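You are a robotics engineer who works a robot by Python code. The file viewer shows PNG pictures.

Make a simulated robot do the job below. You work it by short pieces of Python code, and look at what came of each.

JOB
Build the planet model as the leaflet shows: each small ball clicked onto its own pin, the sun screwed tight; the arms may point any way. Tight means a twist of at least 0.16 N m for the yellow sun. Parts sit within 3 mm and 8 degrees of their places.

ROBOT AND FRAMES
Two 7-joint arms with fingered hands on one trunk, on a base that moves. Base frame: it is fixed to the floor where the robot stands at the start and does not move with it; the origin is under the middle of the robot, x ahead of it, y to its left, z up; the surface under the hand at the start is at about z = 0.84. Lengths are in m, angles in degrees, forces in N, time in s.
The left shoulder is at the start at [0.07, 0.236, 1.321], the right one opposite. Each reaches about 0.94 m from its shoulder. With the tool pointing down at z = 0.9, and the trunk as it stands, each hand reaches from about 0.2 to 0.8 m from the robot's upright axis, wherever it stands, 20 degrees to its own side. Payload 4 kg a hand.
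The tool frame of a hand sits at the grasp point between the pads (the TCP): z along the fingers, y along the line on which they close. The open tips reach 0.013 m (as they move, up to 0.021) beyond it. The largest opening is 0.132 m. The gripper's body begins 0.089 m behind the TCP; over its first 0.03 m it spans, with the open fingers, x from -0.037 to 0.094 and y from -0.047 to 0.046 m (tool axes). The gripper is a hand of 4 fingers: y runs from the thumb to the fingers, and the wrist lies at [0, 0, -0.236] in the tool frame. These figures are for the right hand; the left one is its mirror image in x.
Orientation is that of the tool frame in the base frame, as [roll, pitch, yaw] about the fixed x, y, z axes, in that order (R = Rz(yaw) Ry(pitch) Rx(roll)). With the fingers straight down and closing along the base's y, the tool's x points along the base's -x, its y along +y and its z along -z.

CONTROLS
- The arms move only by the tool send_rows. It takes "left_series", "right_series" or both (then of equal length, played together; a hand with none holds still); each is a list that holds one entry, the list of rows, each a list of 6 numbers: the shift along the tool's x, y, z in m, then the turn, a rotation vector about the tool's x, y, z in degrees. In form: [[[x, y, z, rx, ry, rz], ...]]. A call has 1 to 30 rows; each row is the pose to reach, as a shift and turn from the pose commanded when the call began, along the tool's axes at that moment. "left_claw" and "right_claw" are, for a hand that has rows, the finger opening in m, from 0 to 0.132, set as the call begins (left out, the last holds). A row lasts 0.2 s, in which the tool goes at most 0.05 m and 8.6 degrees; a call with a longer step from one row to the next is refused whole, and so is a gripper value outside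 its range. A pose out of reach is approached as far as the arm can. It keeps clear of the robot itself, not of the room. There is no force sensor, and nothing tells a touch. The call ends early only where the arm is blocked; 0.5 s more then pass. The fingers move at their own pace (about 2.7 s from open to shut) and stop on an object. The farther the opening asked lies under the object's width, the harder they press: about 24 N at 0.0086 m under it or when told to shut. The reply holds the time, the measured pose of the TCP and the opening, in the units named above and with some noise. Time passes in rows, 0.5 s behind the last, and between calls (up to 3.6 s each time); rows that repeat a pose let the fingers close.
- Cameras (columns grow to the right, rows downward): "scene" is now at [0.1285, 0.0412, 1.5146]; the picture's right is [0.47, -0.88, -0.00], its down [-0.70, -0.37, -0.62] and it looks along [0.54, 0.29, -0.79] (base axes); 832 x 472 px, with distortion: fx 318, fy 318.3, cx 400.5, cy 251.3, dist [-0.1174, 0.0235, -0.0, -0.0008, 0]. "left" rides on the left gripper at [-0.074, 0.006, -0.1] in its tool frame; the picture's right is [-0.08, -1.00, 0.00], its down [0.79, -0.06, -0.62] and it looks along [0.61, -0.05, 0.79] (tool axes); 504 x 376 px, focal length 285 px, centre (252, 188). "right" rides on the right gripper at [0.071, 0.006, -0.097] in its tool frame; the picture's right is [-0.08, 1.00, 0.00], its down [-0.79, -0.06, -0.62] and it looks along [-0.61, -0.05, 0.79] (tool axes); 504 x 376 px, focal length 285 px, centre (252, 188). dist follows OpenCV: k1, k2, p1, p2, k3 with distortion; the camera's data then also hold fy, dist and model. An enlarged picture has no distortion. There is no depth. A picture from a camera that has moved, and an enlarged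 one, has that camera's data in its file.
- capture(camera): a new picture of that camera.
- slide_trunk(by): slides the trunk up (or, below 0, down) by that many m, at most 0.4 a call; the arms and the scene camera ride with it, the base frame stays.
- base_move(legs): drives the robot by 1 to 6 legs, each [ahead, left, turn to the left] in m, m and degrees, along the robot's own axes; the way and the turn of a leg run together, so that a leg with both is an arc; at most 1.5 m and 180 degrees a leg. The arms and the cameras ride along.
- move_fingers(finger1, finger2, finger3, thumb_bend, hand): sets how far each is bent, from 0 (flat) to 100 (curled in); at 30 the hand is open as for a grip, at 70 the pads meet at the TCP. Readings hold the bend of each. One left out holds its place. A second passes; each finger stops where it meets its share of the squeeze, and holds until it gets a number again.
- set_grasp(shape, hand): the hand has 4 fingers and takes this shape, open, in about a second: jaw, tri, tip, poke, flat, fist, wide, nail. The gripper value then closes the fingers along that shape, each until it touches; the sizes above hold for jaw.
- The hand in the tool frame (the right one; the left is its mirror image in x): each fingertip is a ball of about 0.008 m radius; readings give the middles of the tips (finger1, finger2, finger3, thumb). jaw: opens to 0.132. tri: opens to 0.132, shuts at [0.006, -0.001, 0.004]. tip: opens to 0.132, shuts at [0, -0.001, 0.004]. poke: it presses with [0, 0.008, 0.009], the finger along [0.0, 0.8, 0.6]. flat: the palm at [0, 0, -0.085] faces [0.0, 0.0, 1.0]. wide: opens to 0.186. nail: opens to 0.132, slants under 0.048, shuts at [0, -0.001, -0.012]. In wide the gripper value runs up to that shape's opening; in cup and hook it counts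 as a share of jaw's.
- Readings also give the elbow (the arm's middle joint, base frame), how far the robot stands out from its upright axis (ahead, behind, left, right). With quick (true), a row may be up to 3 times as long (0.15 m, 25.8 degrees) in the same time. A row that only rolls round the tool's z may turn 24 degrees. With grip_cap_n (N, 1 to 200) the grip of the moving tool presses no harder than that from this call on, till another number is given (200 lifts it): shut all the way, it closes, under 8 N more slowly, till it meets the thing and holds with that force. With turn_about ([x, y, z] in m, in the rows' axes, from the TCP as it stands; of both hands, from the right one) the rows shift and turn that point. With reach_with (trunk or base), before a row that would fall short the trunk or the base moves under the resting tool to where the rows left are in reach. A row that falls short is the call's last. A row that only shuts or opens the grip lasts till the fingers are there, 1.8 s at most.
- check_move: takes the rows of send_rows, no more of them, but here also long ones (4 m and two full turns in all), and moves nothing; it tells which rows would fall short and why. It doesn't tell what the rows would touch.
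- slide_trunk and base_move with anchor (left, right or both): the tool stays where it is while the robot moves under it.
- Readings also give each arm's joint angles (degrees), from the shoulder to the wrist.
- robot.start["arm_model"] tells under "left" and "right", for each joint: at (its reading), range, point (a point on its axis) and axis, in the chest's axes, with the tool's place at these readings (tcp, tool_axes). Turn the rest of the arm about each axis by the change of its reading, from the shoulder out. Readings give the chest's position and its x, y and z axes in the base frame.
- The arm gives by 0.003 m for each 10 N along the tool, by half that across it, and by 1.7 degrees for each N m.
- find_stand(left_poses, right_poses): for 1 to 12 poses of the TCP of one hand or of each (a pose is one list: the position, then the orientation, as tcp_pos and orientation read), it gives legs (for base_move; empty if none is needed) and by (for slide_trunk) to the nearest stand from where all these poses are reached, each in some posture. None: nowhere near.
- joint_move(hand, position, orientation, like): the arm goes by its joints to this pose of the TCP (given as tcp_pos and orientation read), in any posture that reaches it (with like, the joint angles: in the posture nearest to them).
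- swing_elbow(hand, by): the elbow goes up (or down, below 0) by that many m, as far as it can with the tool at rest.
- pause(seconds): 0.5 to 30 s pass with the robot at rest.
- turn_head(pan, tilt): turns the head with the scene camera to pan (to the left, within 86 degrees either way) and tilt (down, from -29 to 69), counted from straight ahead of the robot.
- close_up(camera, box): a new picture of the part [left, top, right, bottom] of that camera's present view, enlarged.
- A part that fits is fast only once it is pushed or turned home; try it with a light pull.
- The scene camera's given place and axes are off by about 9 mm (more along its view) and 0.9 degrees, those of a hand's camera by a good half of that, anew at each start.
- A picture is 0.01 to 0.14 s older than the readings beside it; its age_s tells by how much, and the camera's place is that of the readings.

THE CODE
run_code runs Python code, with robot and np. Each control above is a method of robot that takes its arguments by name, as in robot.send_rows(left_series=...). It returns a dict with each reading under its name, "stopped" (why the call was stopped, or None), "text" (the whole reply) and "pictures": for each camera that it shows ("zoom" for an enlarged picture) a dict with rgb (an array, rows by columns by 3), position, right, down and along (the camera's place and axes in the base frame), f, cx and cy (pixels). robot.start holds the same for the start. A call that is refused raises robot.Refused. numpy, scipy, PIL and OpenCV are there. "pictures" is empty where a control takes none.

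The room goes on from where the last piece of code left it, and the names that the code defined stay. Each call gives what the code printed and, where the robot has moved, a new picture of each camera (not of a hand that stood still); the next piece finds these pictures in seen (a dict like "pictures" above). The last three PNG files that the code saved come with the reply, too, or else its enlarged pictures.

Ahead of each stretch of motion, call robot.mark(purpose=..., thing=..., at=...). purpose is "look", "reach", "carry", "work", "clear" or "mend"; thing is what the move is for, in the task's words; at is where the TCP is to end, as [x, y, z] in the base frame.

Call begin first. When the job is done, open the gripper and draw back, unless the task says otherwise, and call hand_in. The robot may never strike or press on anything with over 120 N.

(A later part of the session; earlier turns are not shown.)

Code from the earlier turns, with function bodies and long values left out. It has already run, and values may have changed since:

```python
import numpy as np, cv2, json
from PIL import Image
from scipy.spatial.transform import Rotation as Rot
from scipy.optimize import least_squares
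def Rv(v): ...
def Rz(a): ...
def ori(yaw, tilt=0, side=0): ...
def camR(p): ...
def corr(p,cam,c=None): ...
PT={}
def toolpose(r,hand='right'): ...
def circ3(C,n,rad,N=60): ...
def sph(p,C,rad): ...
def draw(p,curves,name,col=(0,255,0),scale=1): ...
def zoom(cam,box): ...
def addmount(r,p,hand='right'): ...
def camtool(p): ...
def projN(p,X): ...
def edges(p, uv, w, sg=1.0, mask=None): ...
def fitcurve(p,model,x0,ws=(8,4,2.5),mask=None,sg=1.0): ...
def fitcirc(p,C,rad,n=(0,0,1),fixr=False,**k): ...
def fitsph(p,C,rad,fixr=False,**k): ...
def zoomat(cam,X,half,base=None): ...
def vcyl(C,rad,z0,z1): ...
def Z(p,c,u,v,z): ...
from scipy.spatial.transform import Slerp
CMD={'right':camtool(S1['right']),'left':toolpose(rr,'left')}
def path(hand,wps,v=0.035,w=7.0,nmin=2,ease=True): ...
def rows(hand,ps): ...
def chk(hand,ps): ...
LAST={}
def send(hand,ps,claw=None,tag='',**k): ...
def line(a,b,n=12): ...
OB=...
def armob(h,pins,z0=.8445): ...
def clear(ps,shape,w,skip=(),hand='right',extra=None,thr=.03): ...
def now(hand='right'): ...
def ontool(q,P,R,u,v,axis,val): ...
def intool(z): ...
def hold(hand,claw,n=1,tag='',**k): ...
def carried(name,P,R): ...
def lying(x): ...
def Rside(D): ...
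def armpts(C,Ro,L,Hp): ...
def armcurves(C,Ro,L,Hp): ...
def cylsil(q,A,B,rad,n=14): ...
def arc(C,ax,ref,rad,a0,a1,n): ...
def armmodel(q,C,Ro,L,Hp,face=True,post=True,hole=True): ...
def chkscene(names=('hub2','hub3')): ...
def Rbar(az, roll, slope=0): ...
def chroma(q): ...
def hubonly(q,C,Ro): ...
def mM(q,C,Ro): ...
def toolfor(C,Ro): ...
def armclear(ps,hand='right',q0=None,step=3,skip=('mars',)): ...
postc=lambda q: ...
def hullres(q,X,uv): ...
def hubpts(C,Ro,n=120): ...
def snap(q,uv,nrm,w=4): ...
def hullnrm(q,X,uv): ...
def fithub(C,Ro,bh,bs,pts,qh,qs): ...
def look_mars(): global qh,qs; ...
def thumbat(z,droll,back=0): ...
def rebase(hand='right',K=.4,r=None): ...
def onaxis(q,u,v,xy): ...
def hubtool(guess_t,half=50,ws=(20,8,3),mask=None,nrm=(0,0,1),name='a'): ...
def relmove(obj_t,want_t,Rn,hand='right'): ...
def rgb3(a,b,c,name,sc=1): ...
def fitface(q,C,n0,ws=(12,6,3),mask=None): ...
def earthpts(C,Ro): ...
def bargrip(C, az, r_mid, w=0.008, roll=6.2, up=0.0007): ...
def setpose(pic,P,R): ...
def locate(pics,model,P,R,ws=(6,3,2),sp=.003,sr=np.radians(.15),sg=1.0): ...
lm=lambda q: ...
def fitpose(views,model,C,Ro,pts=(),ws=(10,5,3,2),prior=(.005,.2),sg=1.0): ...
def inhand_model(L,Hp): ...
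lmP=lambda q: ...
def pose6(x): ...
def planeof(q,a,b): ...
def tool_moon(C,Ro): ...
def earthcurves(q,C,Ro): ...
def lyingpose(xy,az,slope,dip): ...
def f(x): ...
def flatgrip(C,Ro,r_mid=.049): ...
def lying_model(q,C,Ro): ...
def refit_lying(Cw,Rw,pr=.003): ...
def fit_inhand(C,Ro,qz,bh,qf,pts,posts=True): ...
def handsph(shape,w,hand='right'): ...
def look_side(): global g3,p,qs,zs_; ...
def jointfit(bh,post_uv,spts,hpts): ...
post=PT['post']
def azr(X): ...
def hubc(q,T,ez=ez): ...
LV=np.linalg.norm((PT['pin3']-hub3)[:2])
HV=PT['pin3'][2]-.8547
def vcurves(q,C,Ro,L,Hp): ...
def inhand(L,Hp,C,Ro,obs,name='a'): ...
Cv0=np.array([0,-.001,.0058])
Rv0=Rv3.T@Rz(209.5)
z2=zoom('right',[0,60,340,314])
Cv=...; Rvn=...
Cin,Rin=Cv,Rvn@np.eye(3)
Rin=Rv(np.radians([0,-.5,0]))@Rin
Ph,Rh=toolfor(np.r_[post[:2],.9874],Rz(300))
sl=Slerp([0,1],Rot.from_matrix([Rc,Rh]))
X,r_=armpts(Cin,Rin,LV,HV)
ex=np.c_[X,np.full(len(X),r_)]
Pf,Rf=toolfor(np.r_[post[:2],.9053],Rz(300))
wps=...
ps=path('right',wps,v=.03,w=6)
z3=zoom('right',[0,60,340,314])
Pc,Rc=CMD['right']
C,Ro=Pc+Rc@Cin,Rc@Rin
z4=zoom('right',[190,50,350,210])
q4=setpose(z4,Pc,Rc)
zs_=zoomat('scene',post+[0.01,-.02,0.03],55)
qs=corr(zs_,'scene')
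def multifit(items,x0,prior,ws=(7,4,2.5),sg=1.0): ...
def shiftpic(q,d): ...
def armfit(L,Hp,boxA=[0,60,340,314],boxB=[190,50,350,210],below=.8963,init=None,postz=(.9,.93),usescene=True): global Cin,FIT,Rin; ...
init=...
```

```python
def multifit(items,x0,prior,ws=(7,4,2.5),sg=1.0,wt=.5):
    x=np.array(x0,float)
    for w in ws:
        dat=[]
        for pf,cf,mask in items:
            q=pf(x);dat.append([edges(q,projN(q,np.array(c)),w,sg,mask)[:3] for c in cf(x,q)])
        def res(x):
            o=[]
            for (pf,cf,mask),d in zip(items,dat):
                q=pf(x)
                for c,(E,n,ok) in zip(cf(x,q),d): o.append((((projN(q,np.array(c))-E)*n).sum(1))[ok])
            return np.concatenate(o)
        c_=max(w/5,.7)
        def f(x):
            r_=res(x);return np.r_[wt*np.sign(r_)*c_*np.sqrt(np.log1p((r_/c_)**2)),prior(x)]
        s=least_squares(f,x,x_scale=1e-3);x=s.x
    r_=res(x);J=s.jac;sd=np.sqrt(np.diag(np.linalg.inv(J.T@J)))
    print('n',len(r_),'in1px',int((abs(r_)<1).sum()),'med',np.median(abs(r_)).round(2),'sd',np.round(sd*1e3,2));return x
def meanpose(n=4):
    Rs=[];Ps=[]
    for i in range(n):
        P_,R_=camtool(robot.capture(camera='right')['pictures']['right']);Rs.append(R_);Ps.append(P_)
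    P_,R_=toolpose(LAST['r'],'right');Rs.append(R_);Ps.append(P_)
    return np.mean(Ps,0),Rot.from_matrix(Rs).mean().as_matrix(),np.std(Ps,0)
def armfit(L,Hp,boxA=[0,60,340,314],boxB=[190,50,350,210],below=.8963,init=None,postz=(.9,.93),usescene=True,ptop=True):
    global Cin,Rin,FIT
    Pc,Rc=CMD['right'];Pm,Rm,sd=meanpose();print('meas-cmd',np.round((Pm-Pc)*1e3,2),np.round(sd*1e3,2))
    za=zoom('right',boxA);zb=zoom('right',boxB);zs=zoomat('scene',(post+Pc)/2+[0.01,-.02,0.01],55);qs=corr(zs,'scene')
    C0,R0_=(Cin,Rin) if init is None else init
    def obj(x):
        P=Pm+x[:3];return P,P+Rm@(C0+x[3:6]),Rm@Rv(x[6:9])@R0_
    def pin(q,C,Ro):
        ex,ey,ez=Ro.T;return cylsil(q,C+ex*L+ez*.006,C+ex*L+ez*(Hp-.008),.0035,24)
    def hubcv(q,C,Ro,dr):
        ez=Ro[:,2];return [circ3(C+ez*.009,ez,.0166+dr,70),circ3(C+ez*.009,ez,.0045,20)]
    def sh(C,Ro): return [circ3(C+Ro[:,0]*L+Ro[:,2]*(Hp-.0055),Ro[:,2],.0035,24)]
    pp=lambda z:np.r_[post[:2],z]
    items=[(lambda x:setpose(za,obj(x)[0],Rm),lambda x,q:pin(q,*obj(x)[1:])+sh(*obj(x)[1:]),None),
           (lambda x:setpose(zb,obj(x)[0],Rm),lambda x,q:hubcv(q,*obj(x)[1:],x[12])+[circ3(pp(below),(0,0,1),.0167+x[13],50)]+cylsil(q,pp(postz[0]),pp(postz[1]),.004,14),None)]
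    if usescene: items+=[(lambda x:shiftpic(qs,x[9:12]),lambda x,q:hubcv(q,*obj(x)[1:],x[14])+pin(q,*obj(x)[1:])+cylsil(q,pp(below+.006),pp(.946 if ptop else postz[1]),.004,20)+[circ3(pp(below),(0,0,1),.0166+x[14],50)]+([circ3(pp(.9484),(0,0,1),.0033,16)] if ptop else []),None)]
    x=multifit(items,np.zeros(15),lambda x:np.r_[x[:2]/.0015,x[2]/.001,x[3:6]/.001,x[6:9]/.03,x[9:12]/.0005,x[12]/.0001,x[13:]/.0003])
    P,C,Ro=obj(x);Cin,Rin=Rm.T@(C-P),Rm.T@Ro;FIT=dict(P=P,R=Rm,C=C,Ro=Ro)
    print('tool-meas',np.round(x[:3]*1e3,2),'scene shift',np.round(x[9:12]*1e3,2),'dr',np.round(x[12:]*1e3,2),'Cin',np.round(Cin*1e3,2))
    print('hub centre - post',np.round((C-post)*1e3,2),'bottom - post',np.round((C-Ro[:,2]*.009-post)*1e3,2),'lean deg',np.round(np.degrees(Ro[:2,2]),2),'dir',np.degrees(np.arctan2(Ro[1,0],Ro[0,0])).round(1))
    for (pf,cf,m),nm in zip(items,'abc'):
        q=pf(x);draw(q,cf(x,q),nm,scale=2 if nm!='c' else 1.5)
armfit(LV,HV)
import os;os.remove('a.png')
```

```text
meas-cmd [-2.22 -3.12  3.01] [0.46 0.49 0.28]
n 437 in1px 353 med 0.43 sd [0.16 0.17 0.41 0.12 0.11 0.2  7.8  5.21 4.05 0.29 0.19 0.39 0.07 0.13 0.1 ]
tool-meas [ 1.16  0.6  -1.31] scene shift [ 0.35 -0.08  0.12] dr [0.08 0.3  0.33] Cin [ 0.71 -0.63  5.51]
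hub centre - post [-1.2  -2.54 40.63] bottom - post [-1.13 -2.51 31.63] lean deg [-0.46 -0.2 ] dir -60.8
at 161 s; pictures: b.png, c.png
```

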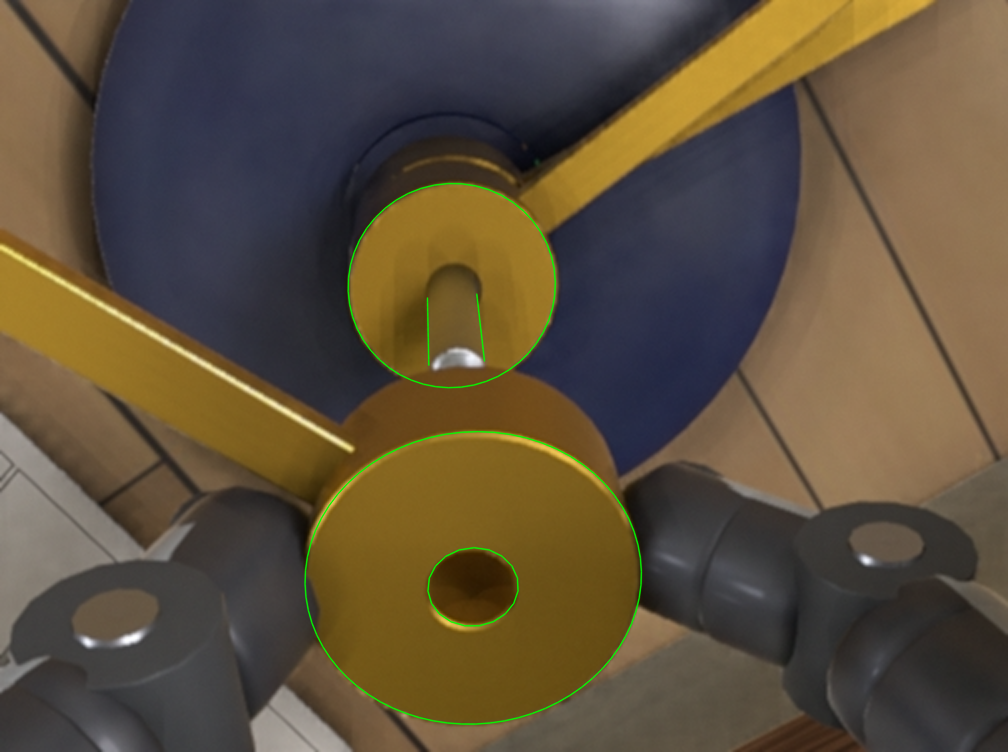

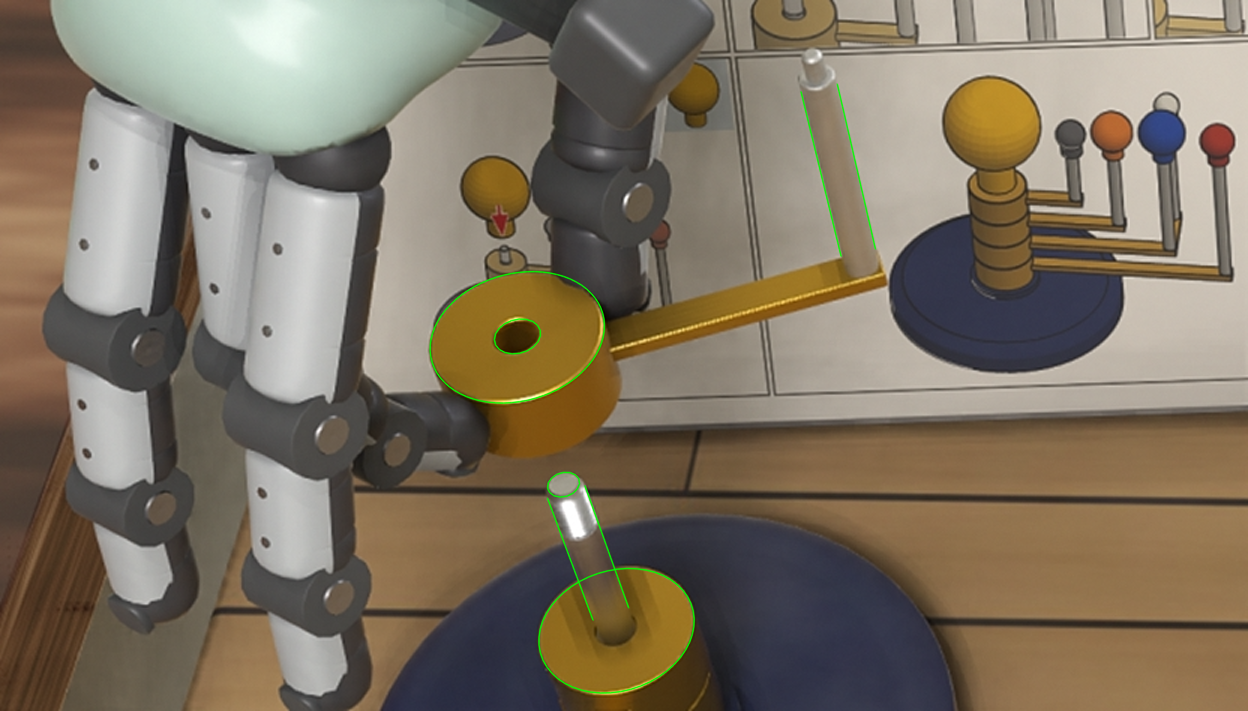

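```python
def objmove(Cwant,lean=(0,0),dyaw=0):
    """new commanded pose so that the held part's centre goes to Cwant with the given lean (deg, x/y), from FIT"""
    Pc,Rc=CMD['right'];ez=FIT['Ro'][:,2];t=np.r_[np.radians(lean),1];t/=np.linalg.norm(t)
    dR=Rz(dyaw)@Rv(np.cross(ez,t));Pn=np.array(Cwant)+dR@(FIT['P']-FIT['C'])
    return Pc+(Pn-FIT['P']),dR@Rc
Pn,Rn=objmove(post+[0,0,.009+.003],lean=(.5,.6))
r=send('right',path('right',[(Pn+[0,0,.008],Rn),(Pn,Rn)],v=.008),tag='align venus')
armfit(LV,HV,postz=(.899,.912),ptop=False);os.remove('a.png')
```

```text
align venus t 162.8 stopped None | cmd [0.5759 0.6104 0.9641] read-cmd mm [-1.5 -0.7  2.2] deg [ 0.13 -0.3   0.03] w 0.0297
   cam-cmd mm [-0.39 -1.06  1.52] deg [ 0.16 -0.31  0.11]
   tips [[0.0227, 0.0772, 0.0041], [0.0005, 0.021, 0.0042], [-0.0226, 0.0767, 0.0046], [0.0004, -0.0237, 0.0036]] q [97.7, -14.0, -132.6, 41.0, -70.5, 40.7, 20.0]
meas-cmd [-0.61 -0.98  1.66] [0.45 0.16 0.28]
n 436 in1px 352 med 0.37 sd [0.16 0.18 0.44 0.12 0.11 0.19 7.3  4.96 4.   0.29 0.19 0.4  0.07 0.14 0.09]
tool-meas [-0.21 -0.64 -0.95] scene shift [ 0.34 -0.19  0.05] dr [0.1  0.07 0.29] Cin [ 0.72 -0.67  5.53]
hub centre - post [ 0.26  0.89 10.98] bottom - post [0.16 0.84 1.98] lean deg [0.6  0.36] dir -60.8
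at 163 s; pictures: scene, right, b.png, c.png
```

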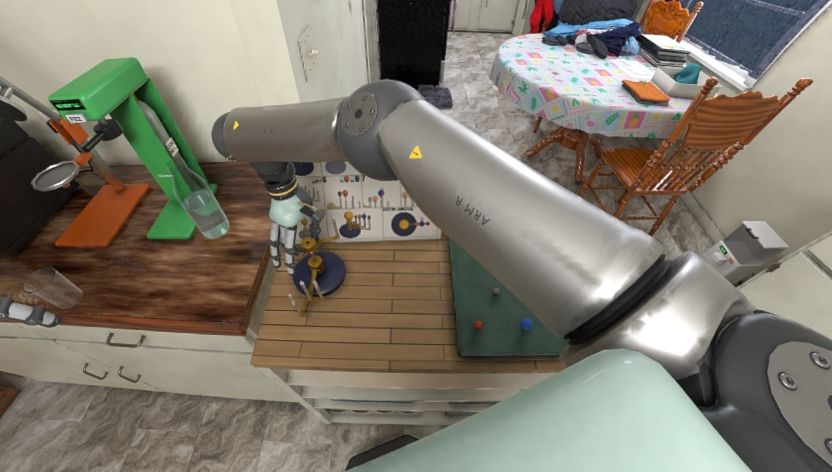

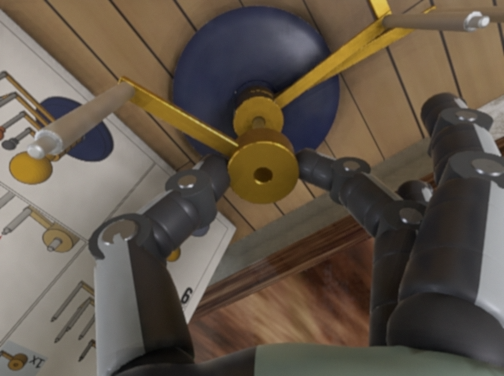

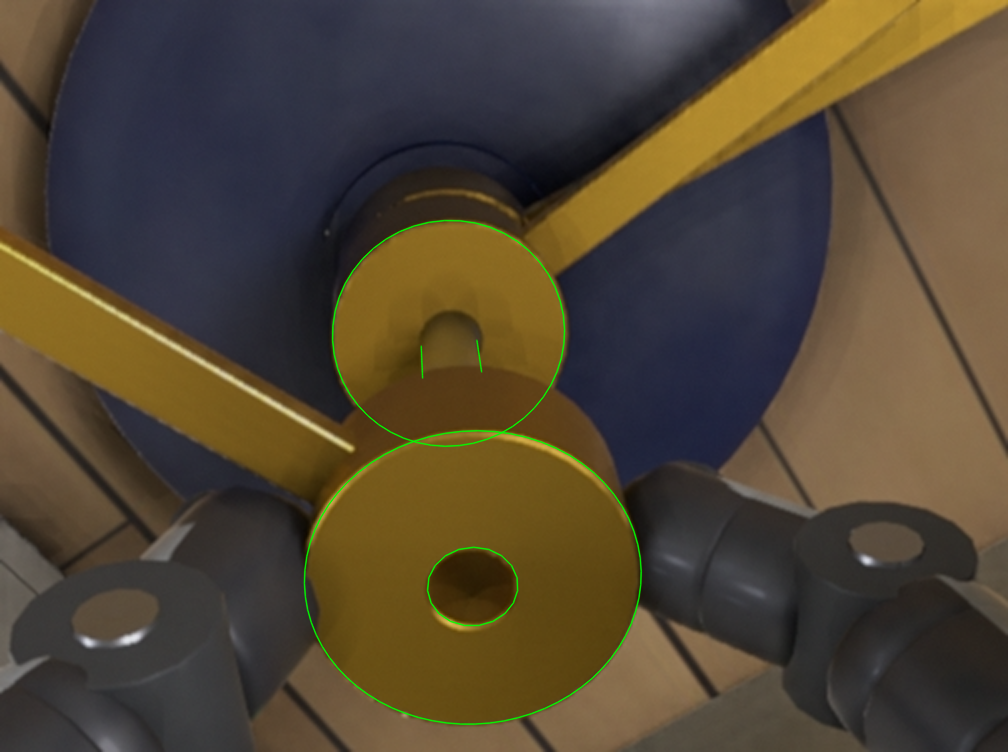

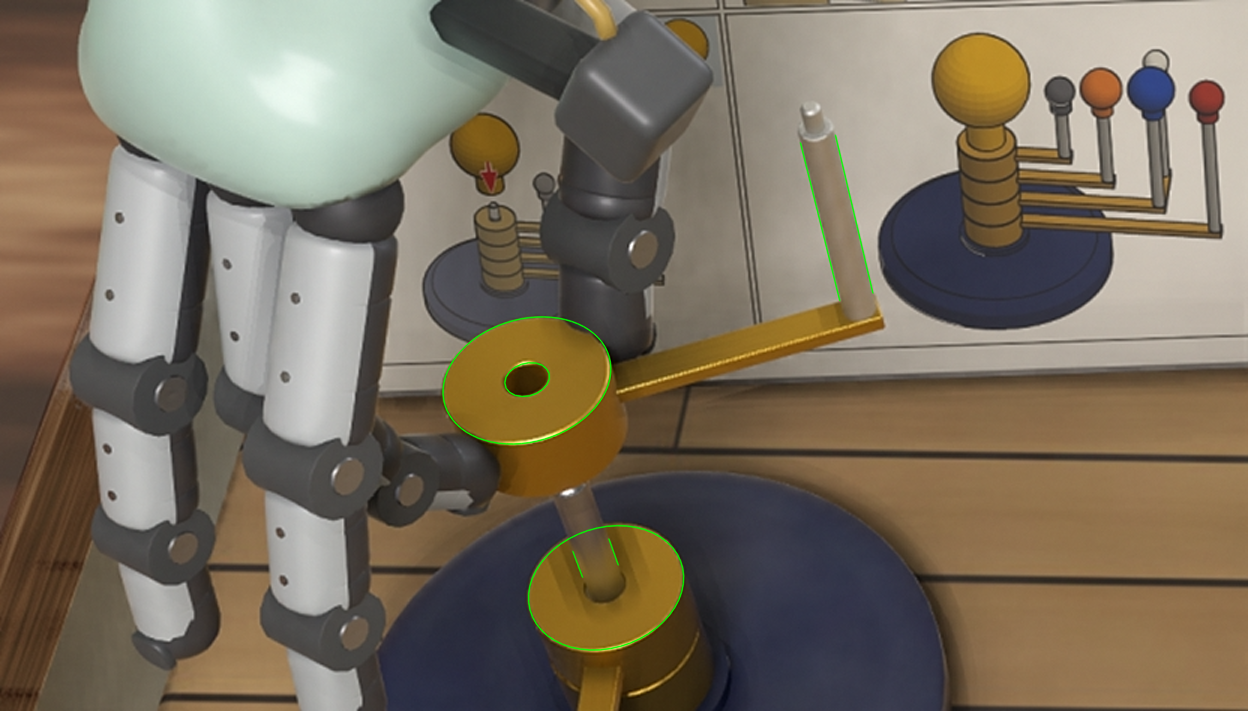

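```python
Pc,Rc=CMD['right'];z3=zoom('right',[0,60,340,314])
d=np.array([-.0001,-.0006,0])
r=send('right',[(Pc+d+[0,0,-z],Rc) for z in(.0008,.0025,.005,.008,.011)],tag='thread venus')
z4=zoom('right',[0,60,340,314])
armfit(LV,HV,postz=(.899,.908),ptop=False);rgb3(z3,z4,z4,'a',2)
```

```text
thread venus t 164.1 stopped None | cmd [0.5758 0.6098 0.9531] read-cmd mm [-2.6 -1.   3. ] deg [ 0.13 -0.3   0.03] w 0.0297
   cam-cmd mm [-1.67 -1.49  1.68] deg [ 0.02 -0.28  0.15]
   tips [[0.0227, 0.0772, 0.0041], [0.0005, 0.021, 0.0042], [-0.0226, 0.0767, 0.0046], [0.0004, -0.0237, 0.0036]] q [96.4, -14.3, -133.1, 40.2, -69.7, 40.3, 20.1]
meas-cmd [-1.86 -1.39  1.95] [0.37 0.21 0.53]
n 408 in1px 334 med 0.27 sd [0.21 0.18 0.45 0.11 0.11 0.19 7.32 5.03 3.87 0.29 0.19 0.4  0.07 0.14 0.09]
tool-meas [ 0.82 -0.14 -1.47] scene shift [ 0.24 -0.08  0.08] dr [0.08 0.19 0.28] Cin [ 0.92 -0.72  5.51]
hub centre - post [-0.09  0.18 -0.21] bottom - post [-0.23  0.01 -9.21] lean deg [0.88 1.09] dir -60.8
at 164 s; pictures: scene, right, b.png, c.png, a.png
```

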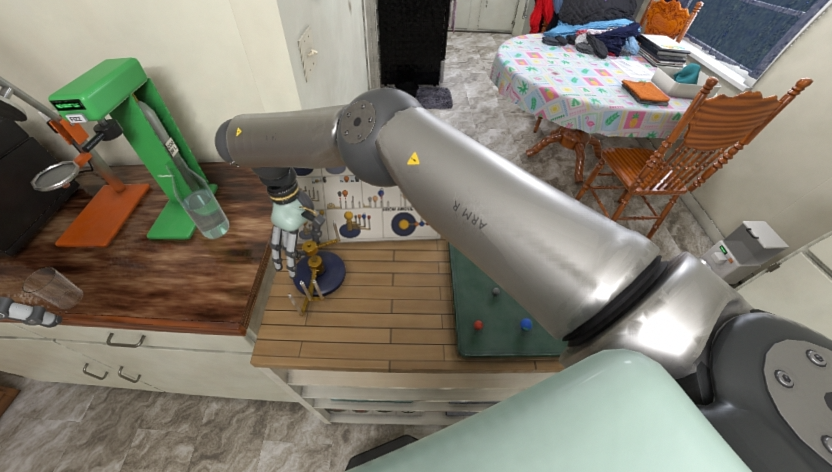

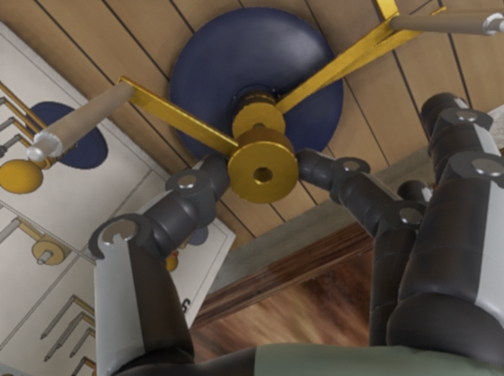

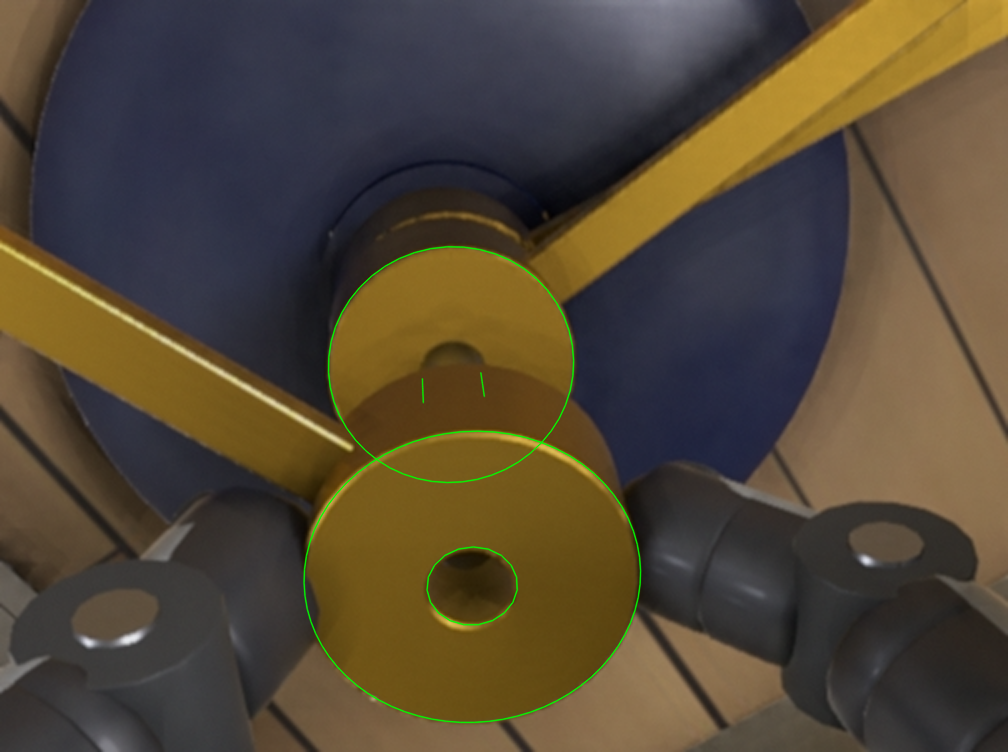

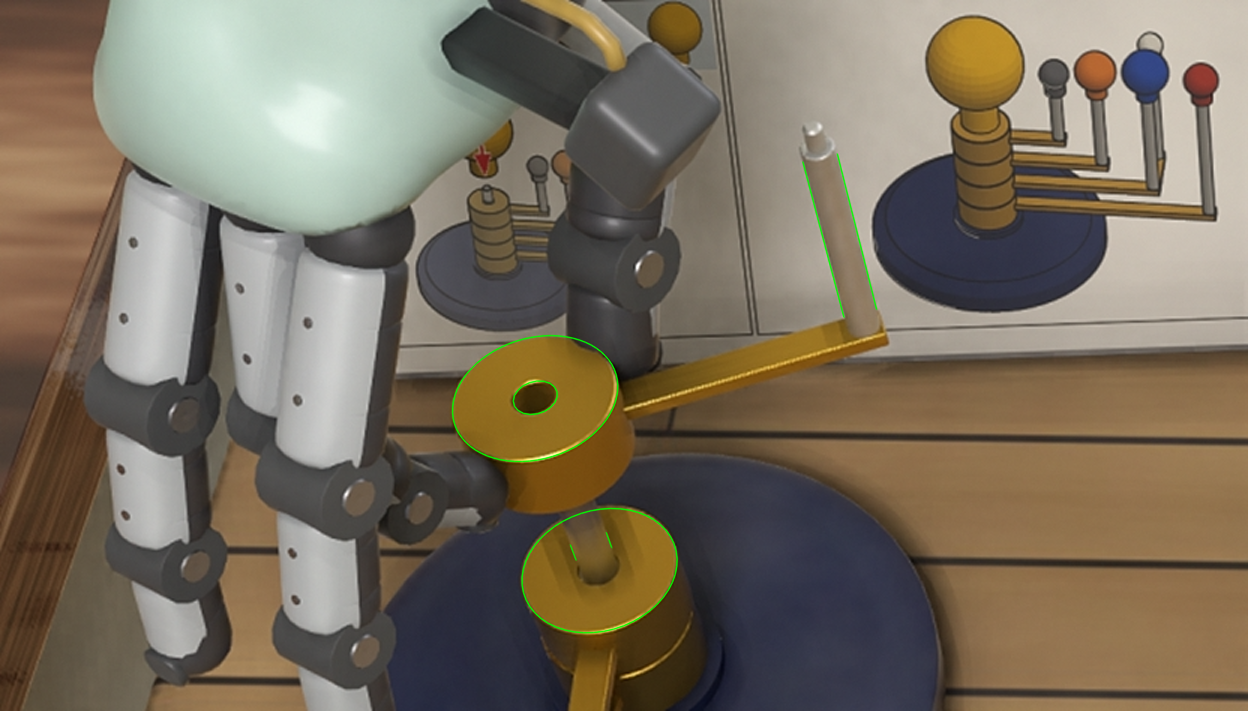

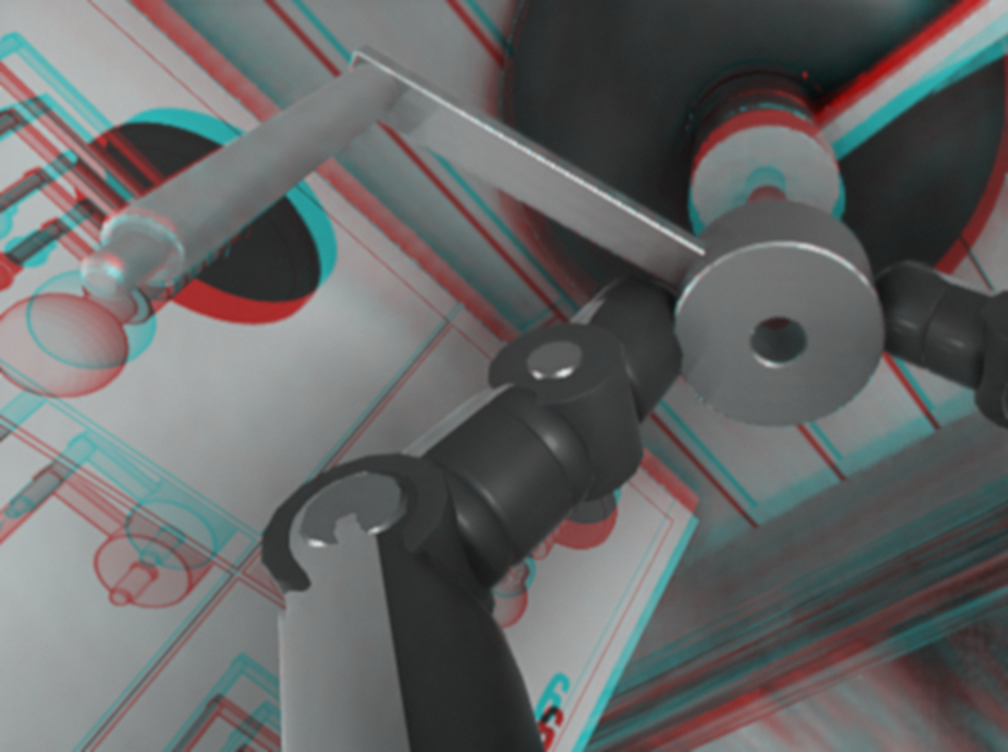

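```python
def hubtop_px():
    z=zoom('right',[190,110,340,230]);q=intool(z);ez=Rin[:,2]
    o=fitcirc(q,Cin+ez*.009,.0167,n=ez,fixr=True,ws=(12,5,2.5));return o[0],o[2],z
h0=hubtop_px();print(h0[:2])
Pn,Rn=objmove(post+[0,0,-.016],lean=(.3,.4))
r=send('right',path('right',[(Pn,Rn)],v=.005,ease=False),tag='slide venus')
h1=hubtop_px();print(h1[:2],np.round((h1[0]-h0[0])*1e3,2))
z5=zoom('right',[0,60,340,314]);rgb3(z4,z5,z5,'a',2)
```

```text
(array([ 0.0022, -0.0008, -0.0041]), (66, 90, 0.26))
slide venus t 165.3 stopped None | cmd [0.5758 0.6095 0.9373] read-cmd mm [-1.1 -1.5  3.9] deg [-0.1  -0.14  0.05] w 0.0298
   cam-cmd mm [-2.79 -1.48  2.73] deg [-0.25 -0.08  0.13]
   tips [[0.0227, 0.0772, 0.0041], [0.0005, 0.021, 0.0042], [-0.0226, 0.0767, 0.0046], [0.0004, -0.0237, 0.0036]] q [94.9, -13.7, -132.4, 40.5, -68.6, 38.0, 20.8]
(array([ 0.0025, -0.0009, -0.0042]), (62, 90, 0.25)) [ 0.29 -0.13 -0.14]
at 165 s; pictures: scene, right, a.png
```

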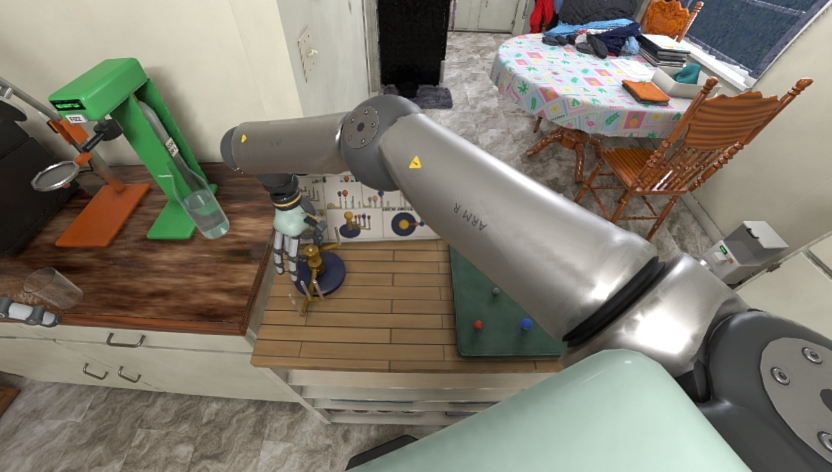

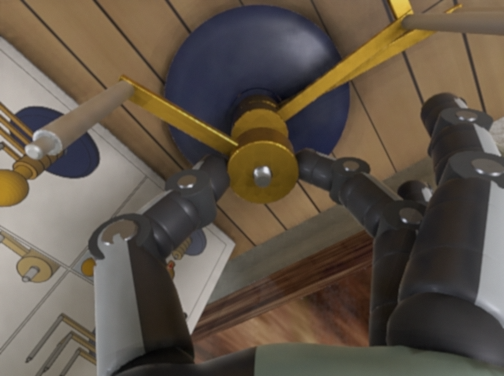

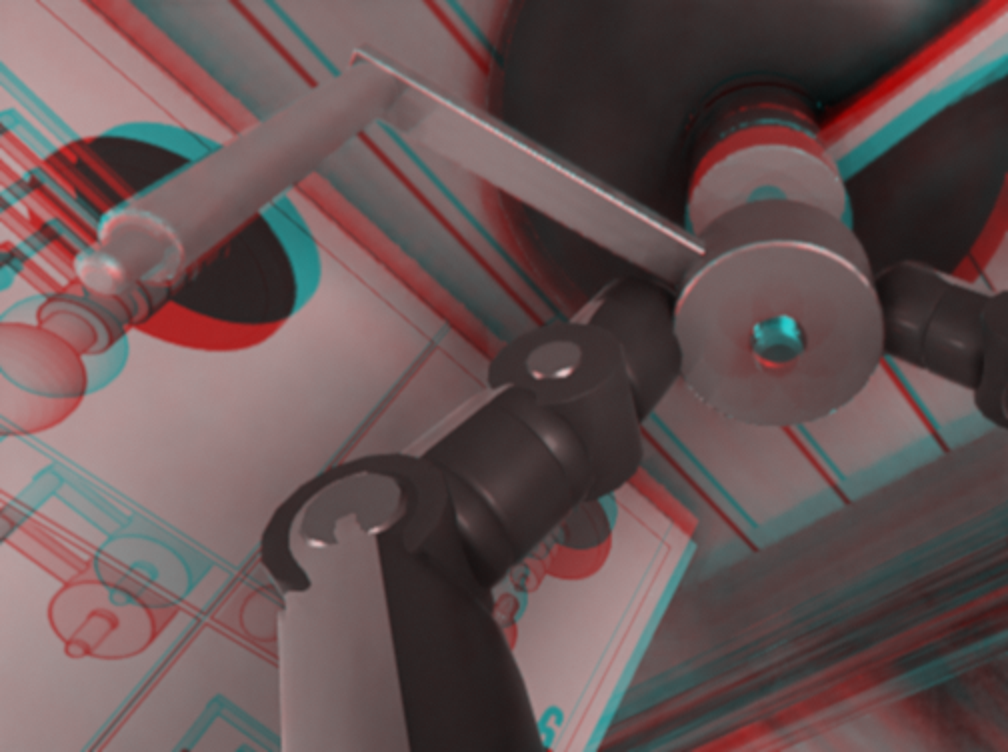

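```python
Pc,Rc=CMD['right']
robot.mark(purpose='carry',thing='Venus arm down the post',at=np.round(Pc-[0,0,.028],3).tolist())
r=send('right',path('right',[(Pc+[0,0,-.028],Rc)],v=.007),tag='seat venus')
h2=hubtop_px();print(h2[:2],np.round((h2[0]-h0[0])*1e3,2))
zs_=zoomat('scene',post+[0.0,-.02,-0.02],55);qs=corr(zs_,'scene');draw(qs,postc(qs)+[circ3(np.r_[post[:2],.9143],(0,0,1),.0169)],'c',scale=1.5)
```

```text
seat venus t 166.7 stopped None | cmd [0.5758 0.6095 0.9093] read-cmd mm [-0.  -1.2  4.1] deg [-0.1  -0.14  0.05] w 0.0299
   cam-cmd mm [-0.5  -0.7   3.35] deg [-0.13 -0.11  0.08]
   tips [[0.0227, 0.0772, 0.0041], [0.0005, 0.021, 0.0042], [-0.0226, 0.0767, 0.0046], [0.0004, -0.0237, 0.0036]] q [91.4, -15.2, -134.8, 36.8, -66.6, 38.4, 20.6]
(array([ 0.0032, -0.0007, -0.0056]), (63, 90, 0.38)) [ 1.07  0.09 -1.55]
at 167 s; pictures: scene, right, c.png
```

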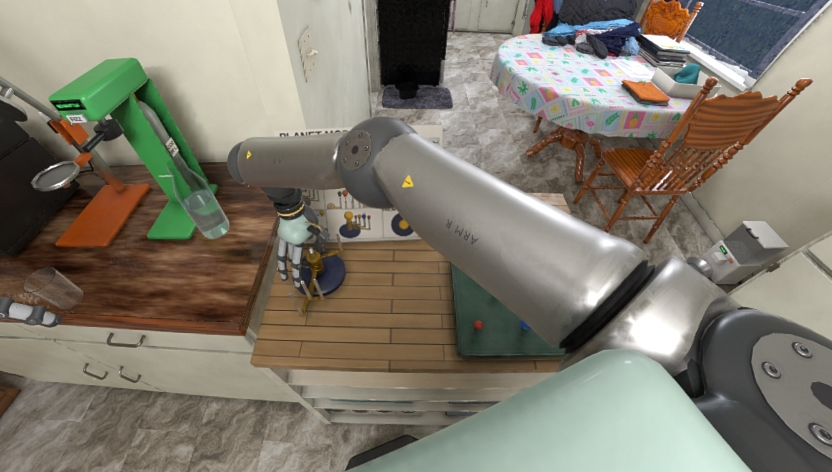

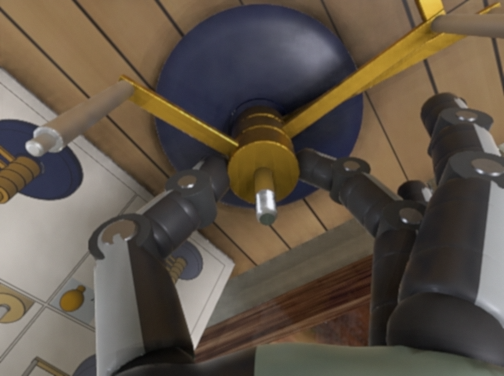

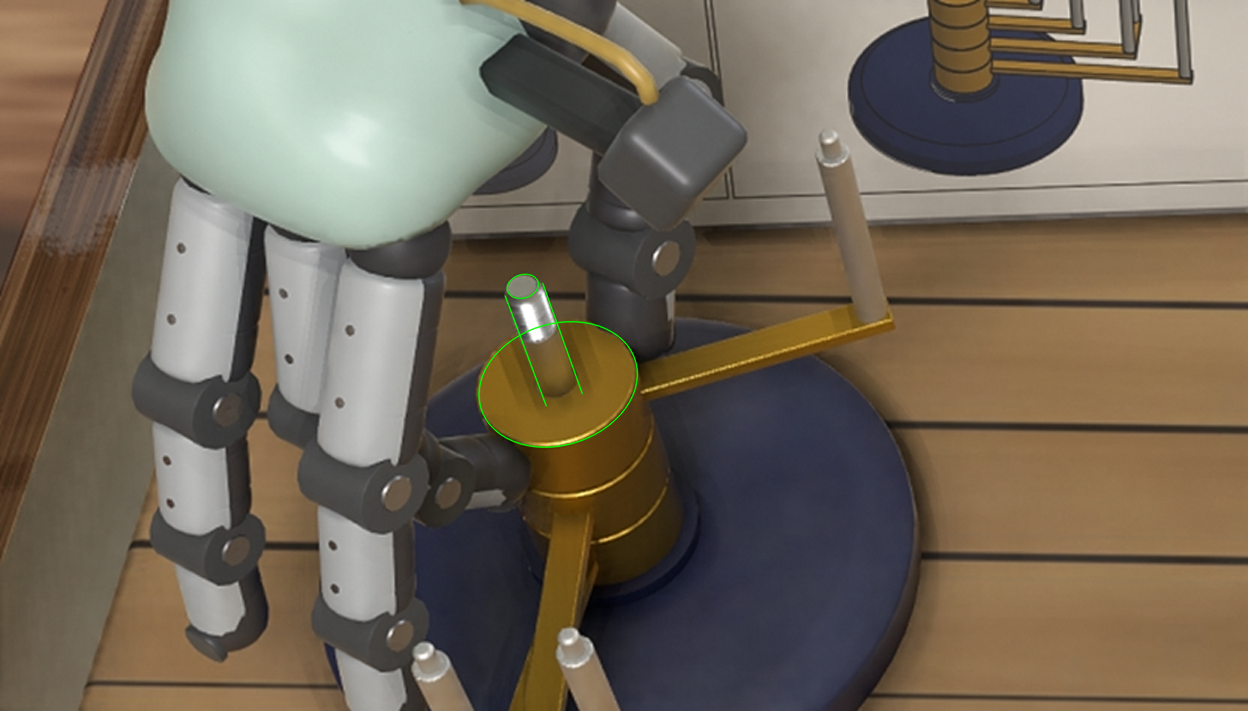

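```python
OB['venus']=armpts(np.r_[post[:2],.9053],Rz(299.2),LV,HV)
hub4=PT['hub4']; print(ori(-32,15)[:,2])
Pc,Rc=CMD['right']
for tl in(5,8,12,15):
    R4=ori(-32,tl);P4=hub4+[0,0,-.007]-R4@np.array([0,-.001,.004])
    c=chk('right',[(Pc+[0,0,.08],Rc),(P4+[0,0,.06],R4),(P4,R4)])
X,r_=OB['rim'];print(np.round(X[np.linalg.norm(X-hub4,axis=1)<.042]-hub4,4))
```

```text
[ 0.2195 -0.1372 -0.9659]
3 rows: every row is in reach
right fingertips at the last pose, as now bent (base frame): [[0.876, 0.023, 0.857], [0.865, -0.036, 0.858], [0.914, -0.001, 0.861], [0.841, -0.074, 0.86]]
3 rows: every row is in reach
right fingertips at the last pose, as now bent (base frame): [[0.876, 0.023, 0.856], [0.865, -0.036, 0.858], [0.914, -0.001, 0.862], [0.841, -0.074, 0.86]]
3 rows: every row is in reach
right fingertips at the last pose, as now bent (base frame): [[0.876, 0.023, 0.854], [0.865, -0.036, 0.858], [0.914, -0.001, 0.864], [0.841, -0.074, 0.859]]
3 rows: every row is in reach
right fingertips at the last pose, as now bent (base frame): [[0.876, 0.023, 0.853], [0.865, -0.036, 0.858], [0.914, -0.001, 0.865], [0.841, -0.074, 0.859]]
[[ 0.0218  0.0315 -0.0094]
 [ 0.0224  0.0265 -0.0094]
 [ 0.0229  0.0215 -0.0094]
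 [ 0.0235  0.0165 -0.0094]
 [ 0.0241  0.0115 -0.0094]
 [ 0.0246  0.0065 -0.0094]
 [ 0.0252  0.0014 -0.0094]
 [ 0.0258 -0.0036 -0.0094]
 [ 0.0263 -0.0086 -0.0094]
 [ 0.0269 -0.0136 -0.0094]
 [ 0.0275 -0.0186 -0.0094]
 [ 0.0281 -0.0236 -0.0094]
 [ 0.0286 -0.0286 -0.0094]
 [ 0.0192 -0.0347 -0.0094]
 [ 0.0141 -0.0353 -0.0094]
 [ 0.0091 -0.0359 -0.0094]
 [ 0.0041 -0.0365 -0.0094]
 [-0.0009 -0.037  -0.0094]
 [-0.006  -0.0376 -0.0094]
 [-0.011  -0.0382 -0.0094]]
at 167 s; pictures: scene
```

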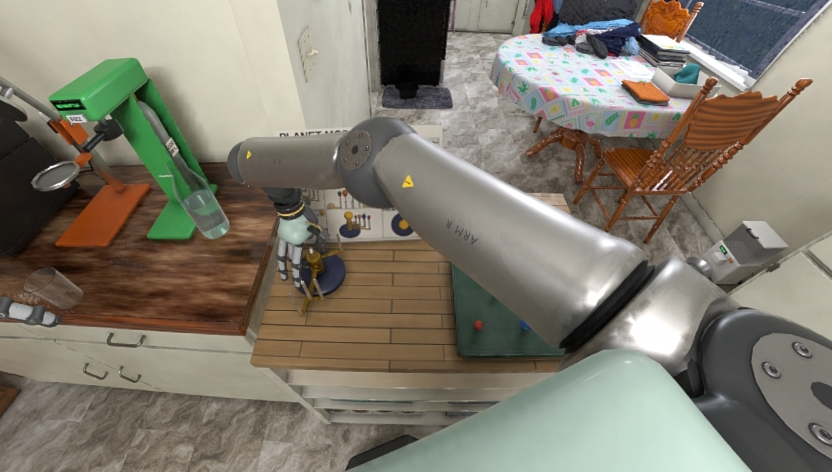

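```python
print(ori(0,0,4)[:,1])
for tl in(8,12,15):
    R4=ori(-20,tl,3);P4=hub4+[0,0,-.007]-R4@np.array([0,-.001,.004]);armclear([(P4,R4)],q0=np.array([70,50,-100,40,-60,0,90.]),skip=('merc',))
R4=ori(-20,13,3);P4=hub4+[0,0,-.007]-R4@np.array([0,-.001,.004])
sl=Slerp([0,1],Rot.from_matrix([Rc,R4]))
wps=[(Pc+[0,0,.03],Rc),(Pc+[0,-.005,.085],Rc),(np.array([.60,.44,1.02]),sl(.2).as_matrix()),(np.array([.70,.16,.99]),sl(.65).as_matrix()),(P4+[-.025,.02,.085],sl(.97).as_matrix()),(P4+[-.004,.002,.05],R4)]
ps=path('right',wps,v=.045,w=7.5)
clear(ps,'tip',.046,thr=.04);c=chk('right',ps);armclear(ps,skip=())
```

```text
[0.     0.9976 0.0698]
[  80.   52. -129.   27.  -48.   33.   44.] elb [0.53 0.02 1.26] j5 [ 0.793 -0.013  1.157] j6 [ 0.82  -0.052  1.095] rim 0.108
[  80.   51. -129.   27.  -48.   34.   44.] elb [0.53 0.02 1.26] j5 [ 0.793 -0.013  1.157] j6 [ 0.82  -0.052  1.095] rim 0.108
[  79.   58. -116.   38.  -51.   18.   40.] elb [ 0.52 -0.02  1.27] j5 [ 0.781 -0.023  1.162] j6 [ 0.805 -0.047  1.092] rim 0.107
[  79.   58. -116.   38.  -51.   18.   40.] elb [ 0.52 -0.02  1.27] j5 [ 0.781 -0.023  1.162] j6 [ 0.805 -0.047  1.092] rim 0.107
[  79.   62. -112.   45.  -49.   10.   41.] elb [ 0.51 -0.04  1.27] j5 [ 0.768 -0.026  1.161] j6 [ 0.793 -0.043  1.089] rim 0.106
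[  79.   62. -112.   45.  -49.   10.   41.] elb [ 0.51 -0.04  1.27] j5 [ 0.768 -0.026  1.161] j6 [ 0.793 -0.043  1.089] rim 0.106
clearances {'mars': (0.0278, 1.5, (0.023, 0.103, -0.011)), 'earth': (0.0147, 0.0, (0.0, -0.033, 0.004)), 'venus': (0.0061, 0.0, (0.0, -0.033, 0.004)), 'post': (0.0183, 1.5, (0.0, 0.031, 0.005)), 'merc': (0.0296, 23.5, (0.0, -0.033, 0.004))}
26 rows: every row is in reach
right fingertips at the last pose, as now bent (base frame): [[0.854, 0.028, 0.908], [0.857, -0.032, 0.909], [0.896, 0.013, 0.918], [0.841, -0.075, 0.908]]
[  91.  -17. -138.   34.  -66.   42.   20.] elb [0.43 0.4  1.3 ] j5 [0.539 0.64  1.213] j6 [0.589 0.631 1.153] post 0.069
[ 100.  -13. -132.   43.  -71.   42.   20.] elb [0.44 0.38 1.36] j5 [0.54  0.636 1.286] j6 [0.589 0.627 1.225] venus 0.137
[ 108.    9. -122.   75.  -70.   27.   39.] elb [0.51 0.27 1.41] j5 [0.561 0.531 1.323] j6 [0.594 0.53  1.252] venus 0.15
[ 113.   31. -123.   97.  -69.   17.   50.] elb [0.54 0.14 1.43] j5 [0.586 0.401 1.33 ] j6 [0.609 0.4   1.255] leaflet 0.196
[ 116.   48. -127.  104.  -69.    9.   54.] elb [0.53 0.04 1.41] j5 [0.616 0.288 1.321] j6 [0.632 0.286 1.244] leaflet 0.185
[ 118.   62. -132.  102.  -69.    3.   53.] elb [ 0.5  -0.04  1.39] j5 [0.651 0.181 1.305] j6 [0.664 0.179 1.228] leaflet 0.19
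[ 118.   71. -134.   90.  -66.    2.   47.] elb [ 0.48 -0.09  1.37] j5 [0.694 0.079 1.289] j6 [0.709 0.077 1.212] sun 0.21
[ 111.   69. -136.   69.  -58.    9.   45.] elb [ 0.49 -0.08  1.35] j5 [0.742 0.002 1.261] j6 [ 0.764 -0.01   1.187] merc 0.159
[ 100.   64. -135.   54.  -50.   16.   48.] elb [ 0.51 -0.05  1.33] j5 [ 0.766 -0.019  1.219] j6 [ 0.793 -0.041  1.148] merc 0.115
[  98.   63. -135.   52.  -48.   18.   49.] elb [ 0.51 -0.04  1.32] j5 [ 0.769 -0.02   1.21 ] j6 [ 0.797 -0.043  1.141] merc 0.108
at 167 s; pictures: scene
```

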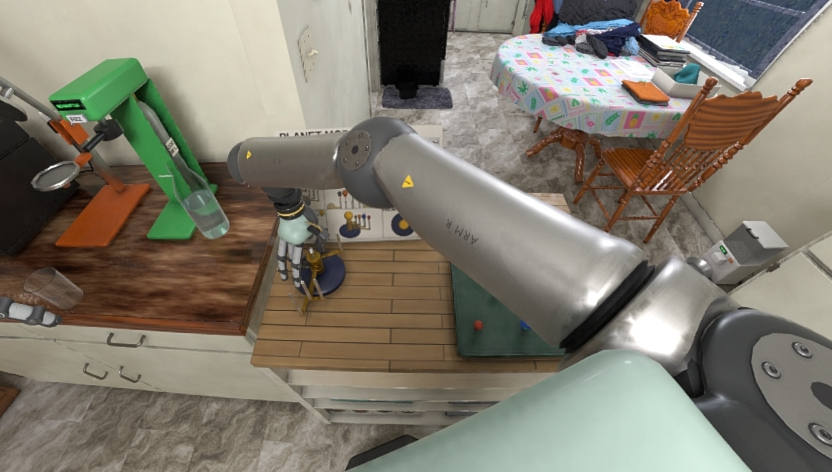

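```python
R4=ori(-20,10,3);P4=hub4+[0,0,-.007]-R4@np.array([0,-.001,.004])
sl=Slerp([0,1],Rot.from_matrix([Rc,R4]))
wps=[(Pc+[0,0,.03],Rc),(Pc+[0,-.005,.085],Rc),(np.array([.60,.44,1.02]),sl(.2).as_matrix()),(np.array([.70,.16,.99]),sl(.65).as_matrix()),(P4+[-.02,.02,.08],sl(.97).as_matrix()),(P4+[-.003,.002,.04],R4)]
ps=path('right',wps,v=.045,w=7.5);ps=[(Pc,Rc)]*3+ps;print(len(ps))
clear(ps,'tip',.042,thr=.03);c=chk('right',ps)
if 'every row' in c['text'] and len(ps)<=30:
    robot.mark(purpose='reach',thing='Mercury arm (shortest, for the grey ball)',at=np.round(P4,3).tolist())
    r=send('right',ps,claw=.042,tag='to hub4')
    Pm,Rm,sd=meanpose();g=Rm.T@(hub4-Pm);print('expected',g*1e3)
    ht,z=hubtool(g,half=45,nrm=Rm.T@[0,0,1.])
    z=zoom('right',[170,50,370,230]);Image.fromarray(z['rgb']).resize((1008,752)).save('b.png')
    zs_=zoomat('scene',post+[-.02,-.02,-0.01],60);qs=corr(zs_,'scene');draw(qs,postc(qs)+[circ3(np.r_[post[:2],.9143],(0,0,1),.0169)],'c',scale=1.5)
```

```text
29
clearances {'mars': (0.0215, 0.0, (0.0, -0.031, 0.004)), 'earth': (0.0079, 2.0, (0.0, -0.031, 0.004)), 'venus': (0.0041, 2.0, (0.0, -0.031, 0.004)), 'post': (0.0164, 4.5, (0.0, 0.029, 0.005)), 'merc': (0.0259, 28.0, (0.0, -0.031, 0.004))}
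29 rows: every row is in reach
right fingertips at the last pose, as now bent (base frame): [[0.855, 0.028, 0.899], [0.858, -0.032, 0.899], [0.898, 0.013, 0.907], [0.843, -0.075, 0.898]]
to hub4 t 174.3 stopped None | cmd [ 0.8521 -0.05    0.9009] read-cmd mm [-1.1 -1.6  1.3] deg [ 0.37 -0.13  0.17] w 0.0439
   cam-cmd mm [-2.83 -3.4   1.7 ] deg [ 0.28 -0.09  0.29]
   tips [[0.0225, 0.1037, -0.0115], [-0.0001, 0.0288, 0.005], [-0.0231, 0.1006, -0.0094], [-0.0001, -0.0319, 0.0027]] q [89.1, 61.6, -122.8, 43.9, -54.1, 19.5, 40.9]
expected [ 1.2651 -0.2217 39.0416]
hub top in tool [-0.4299 -0.6653 41.176 ] (89, 90, 0.19) hole [-0.4046 -0.6682 41.176 ] (89, 90, 0.04)
at 174 s; pictures: scene, right, a.png, b.png, c.png
```

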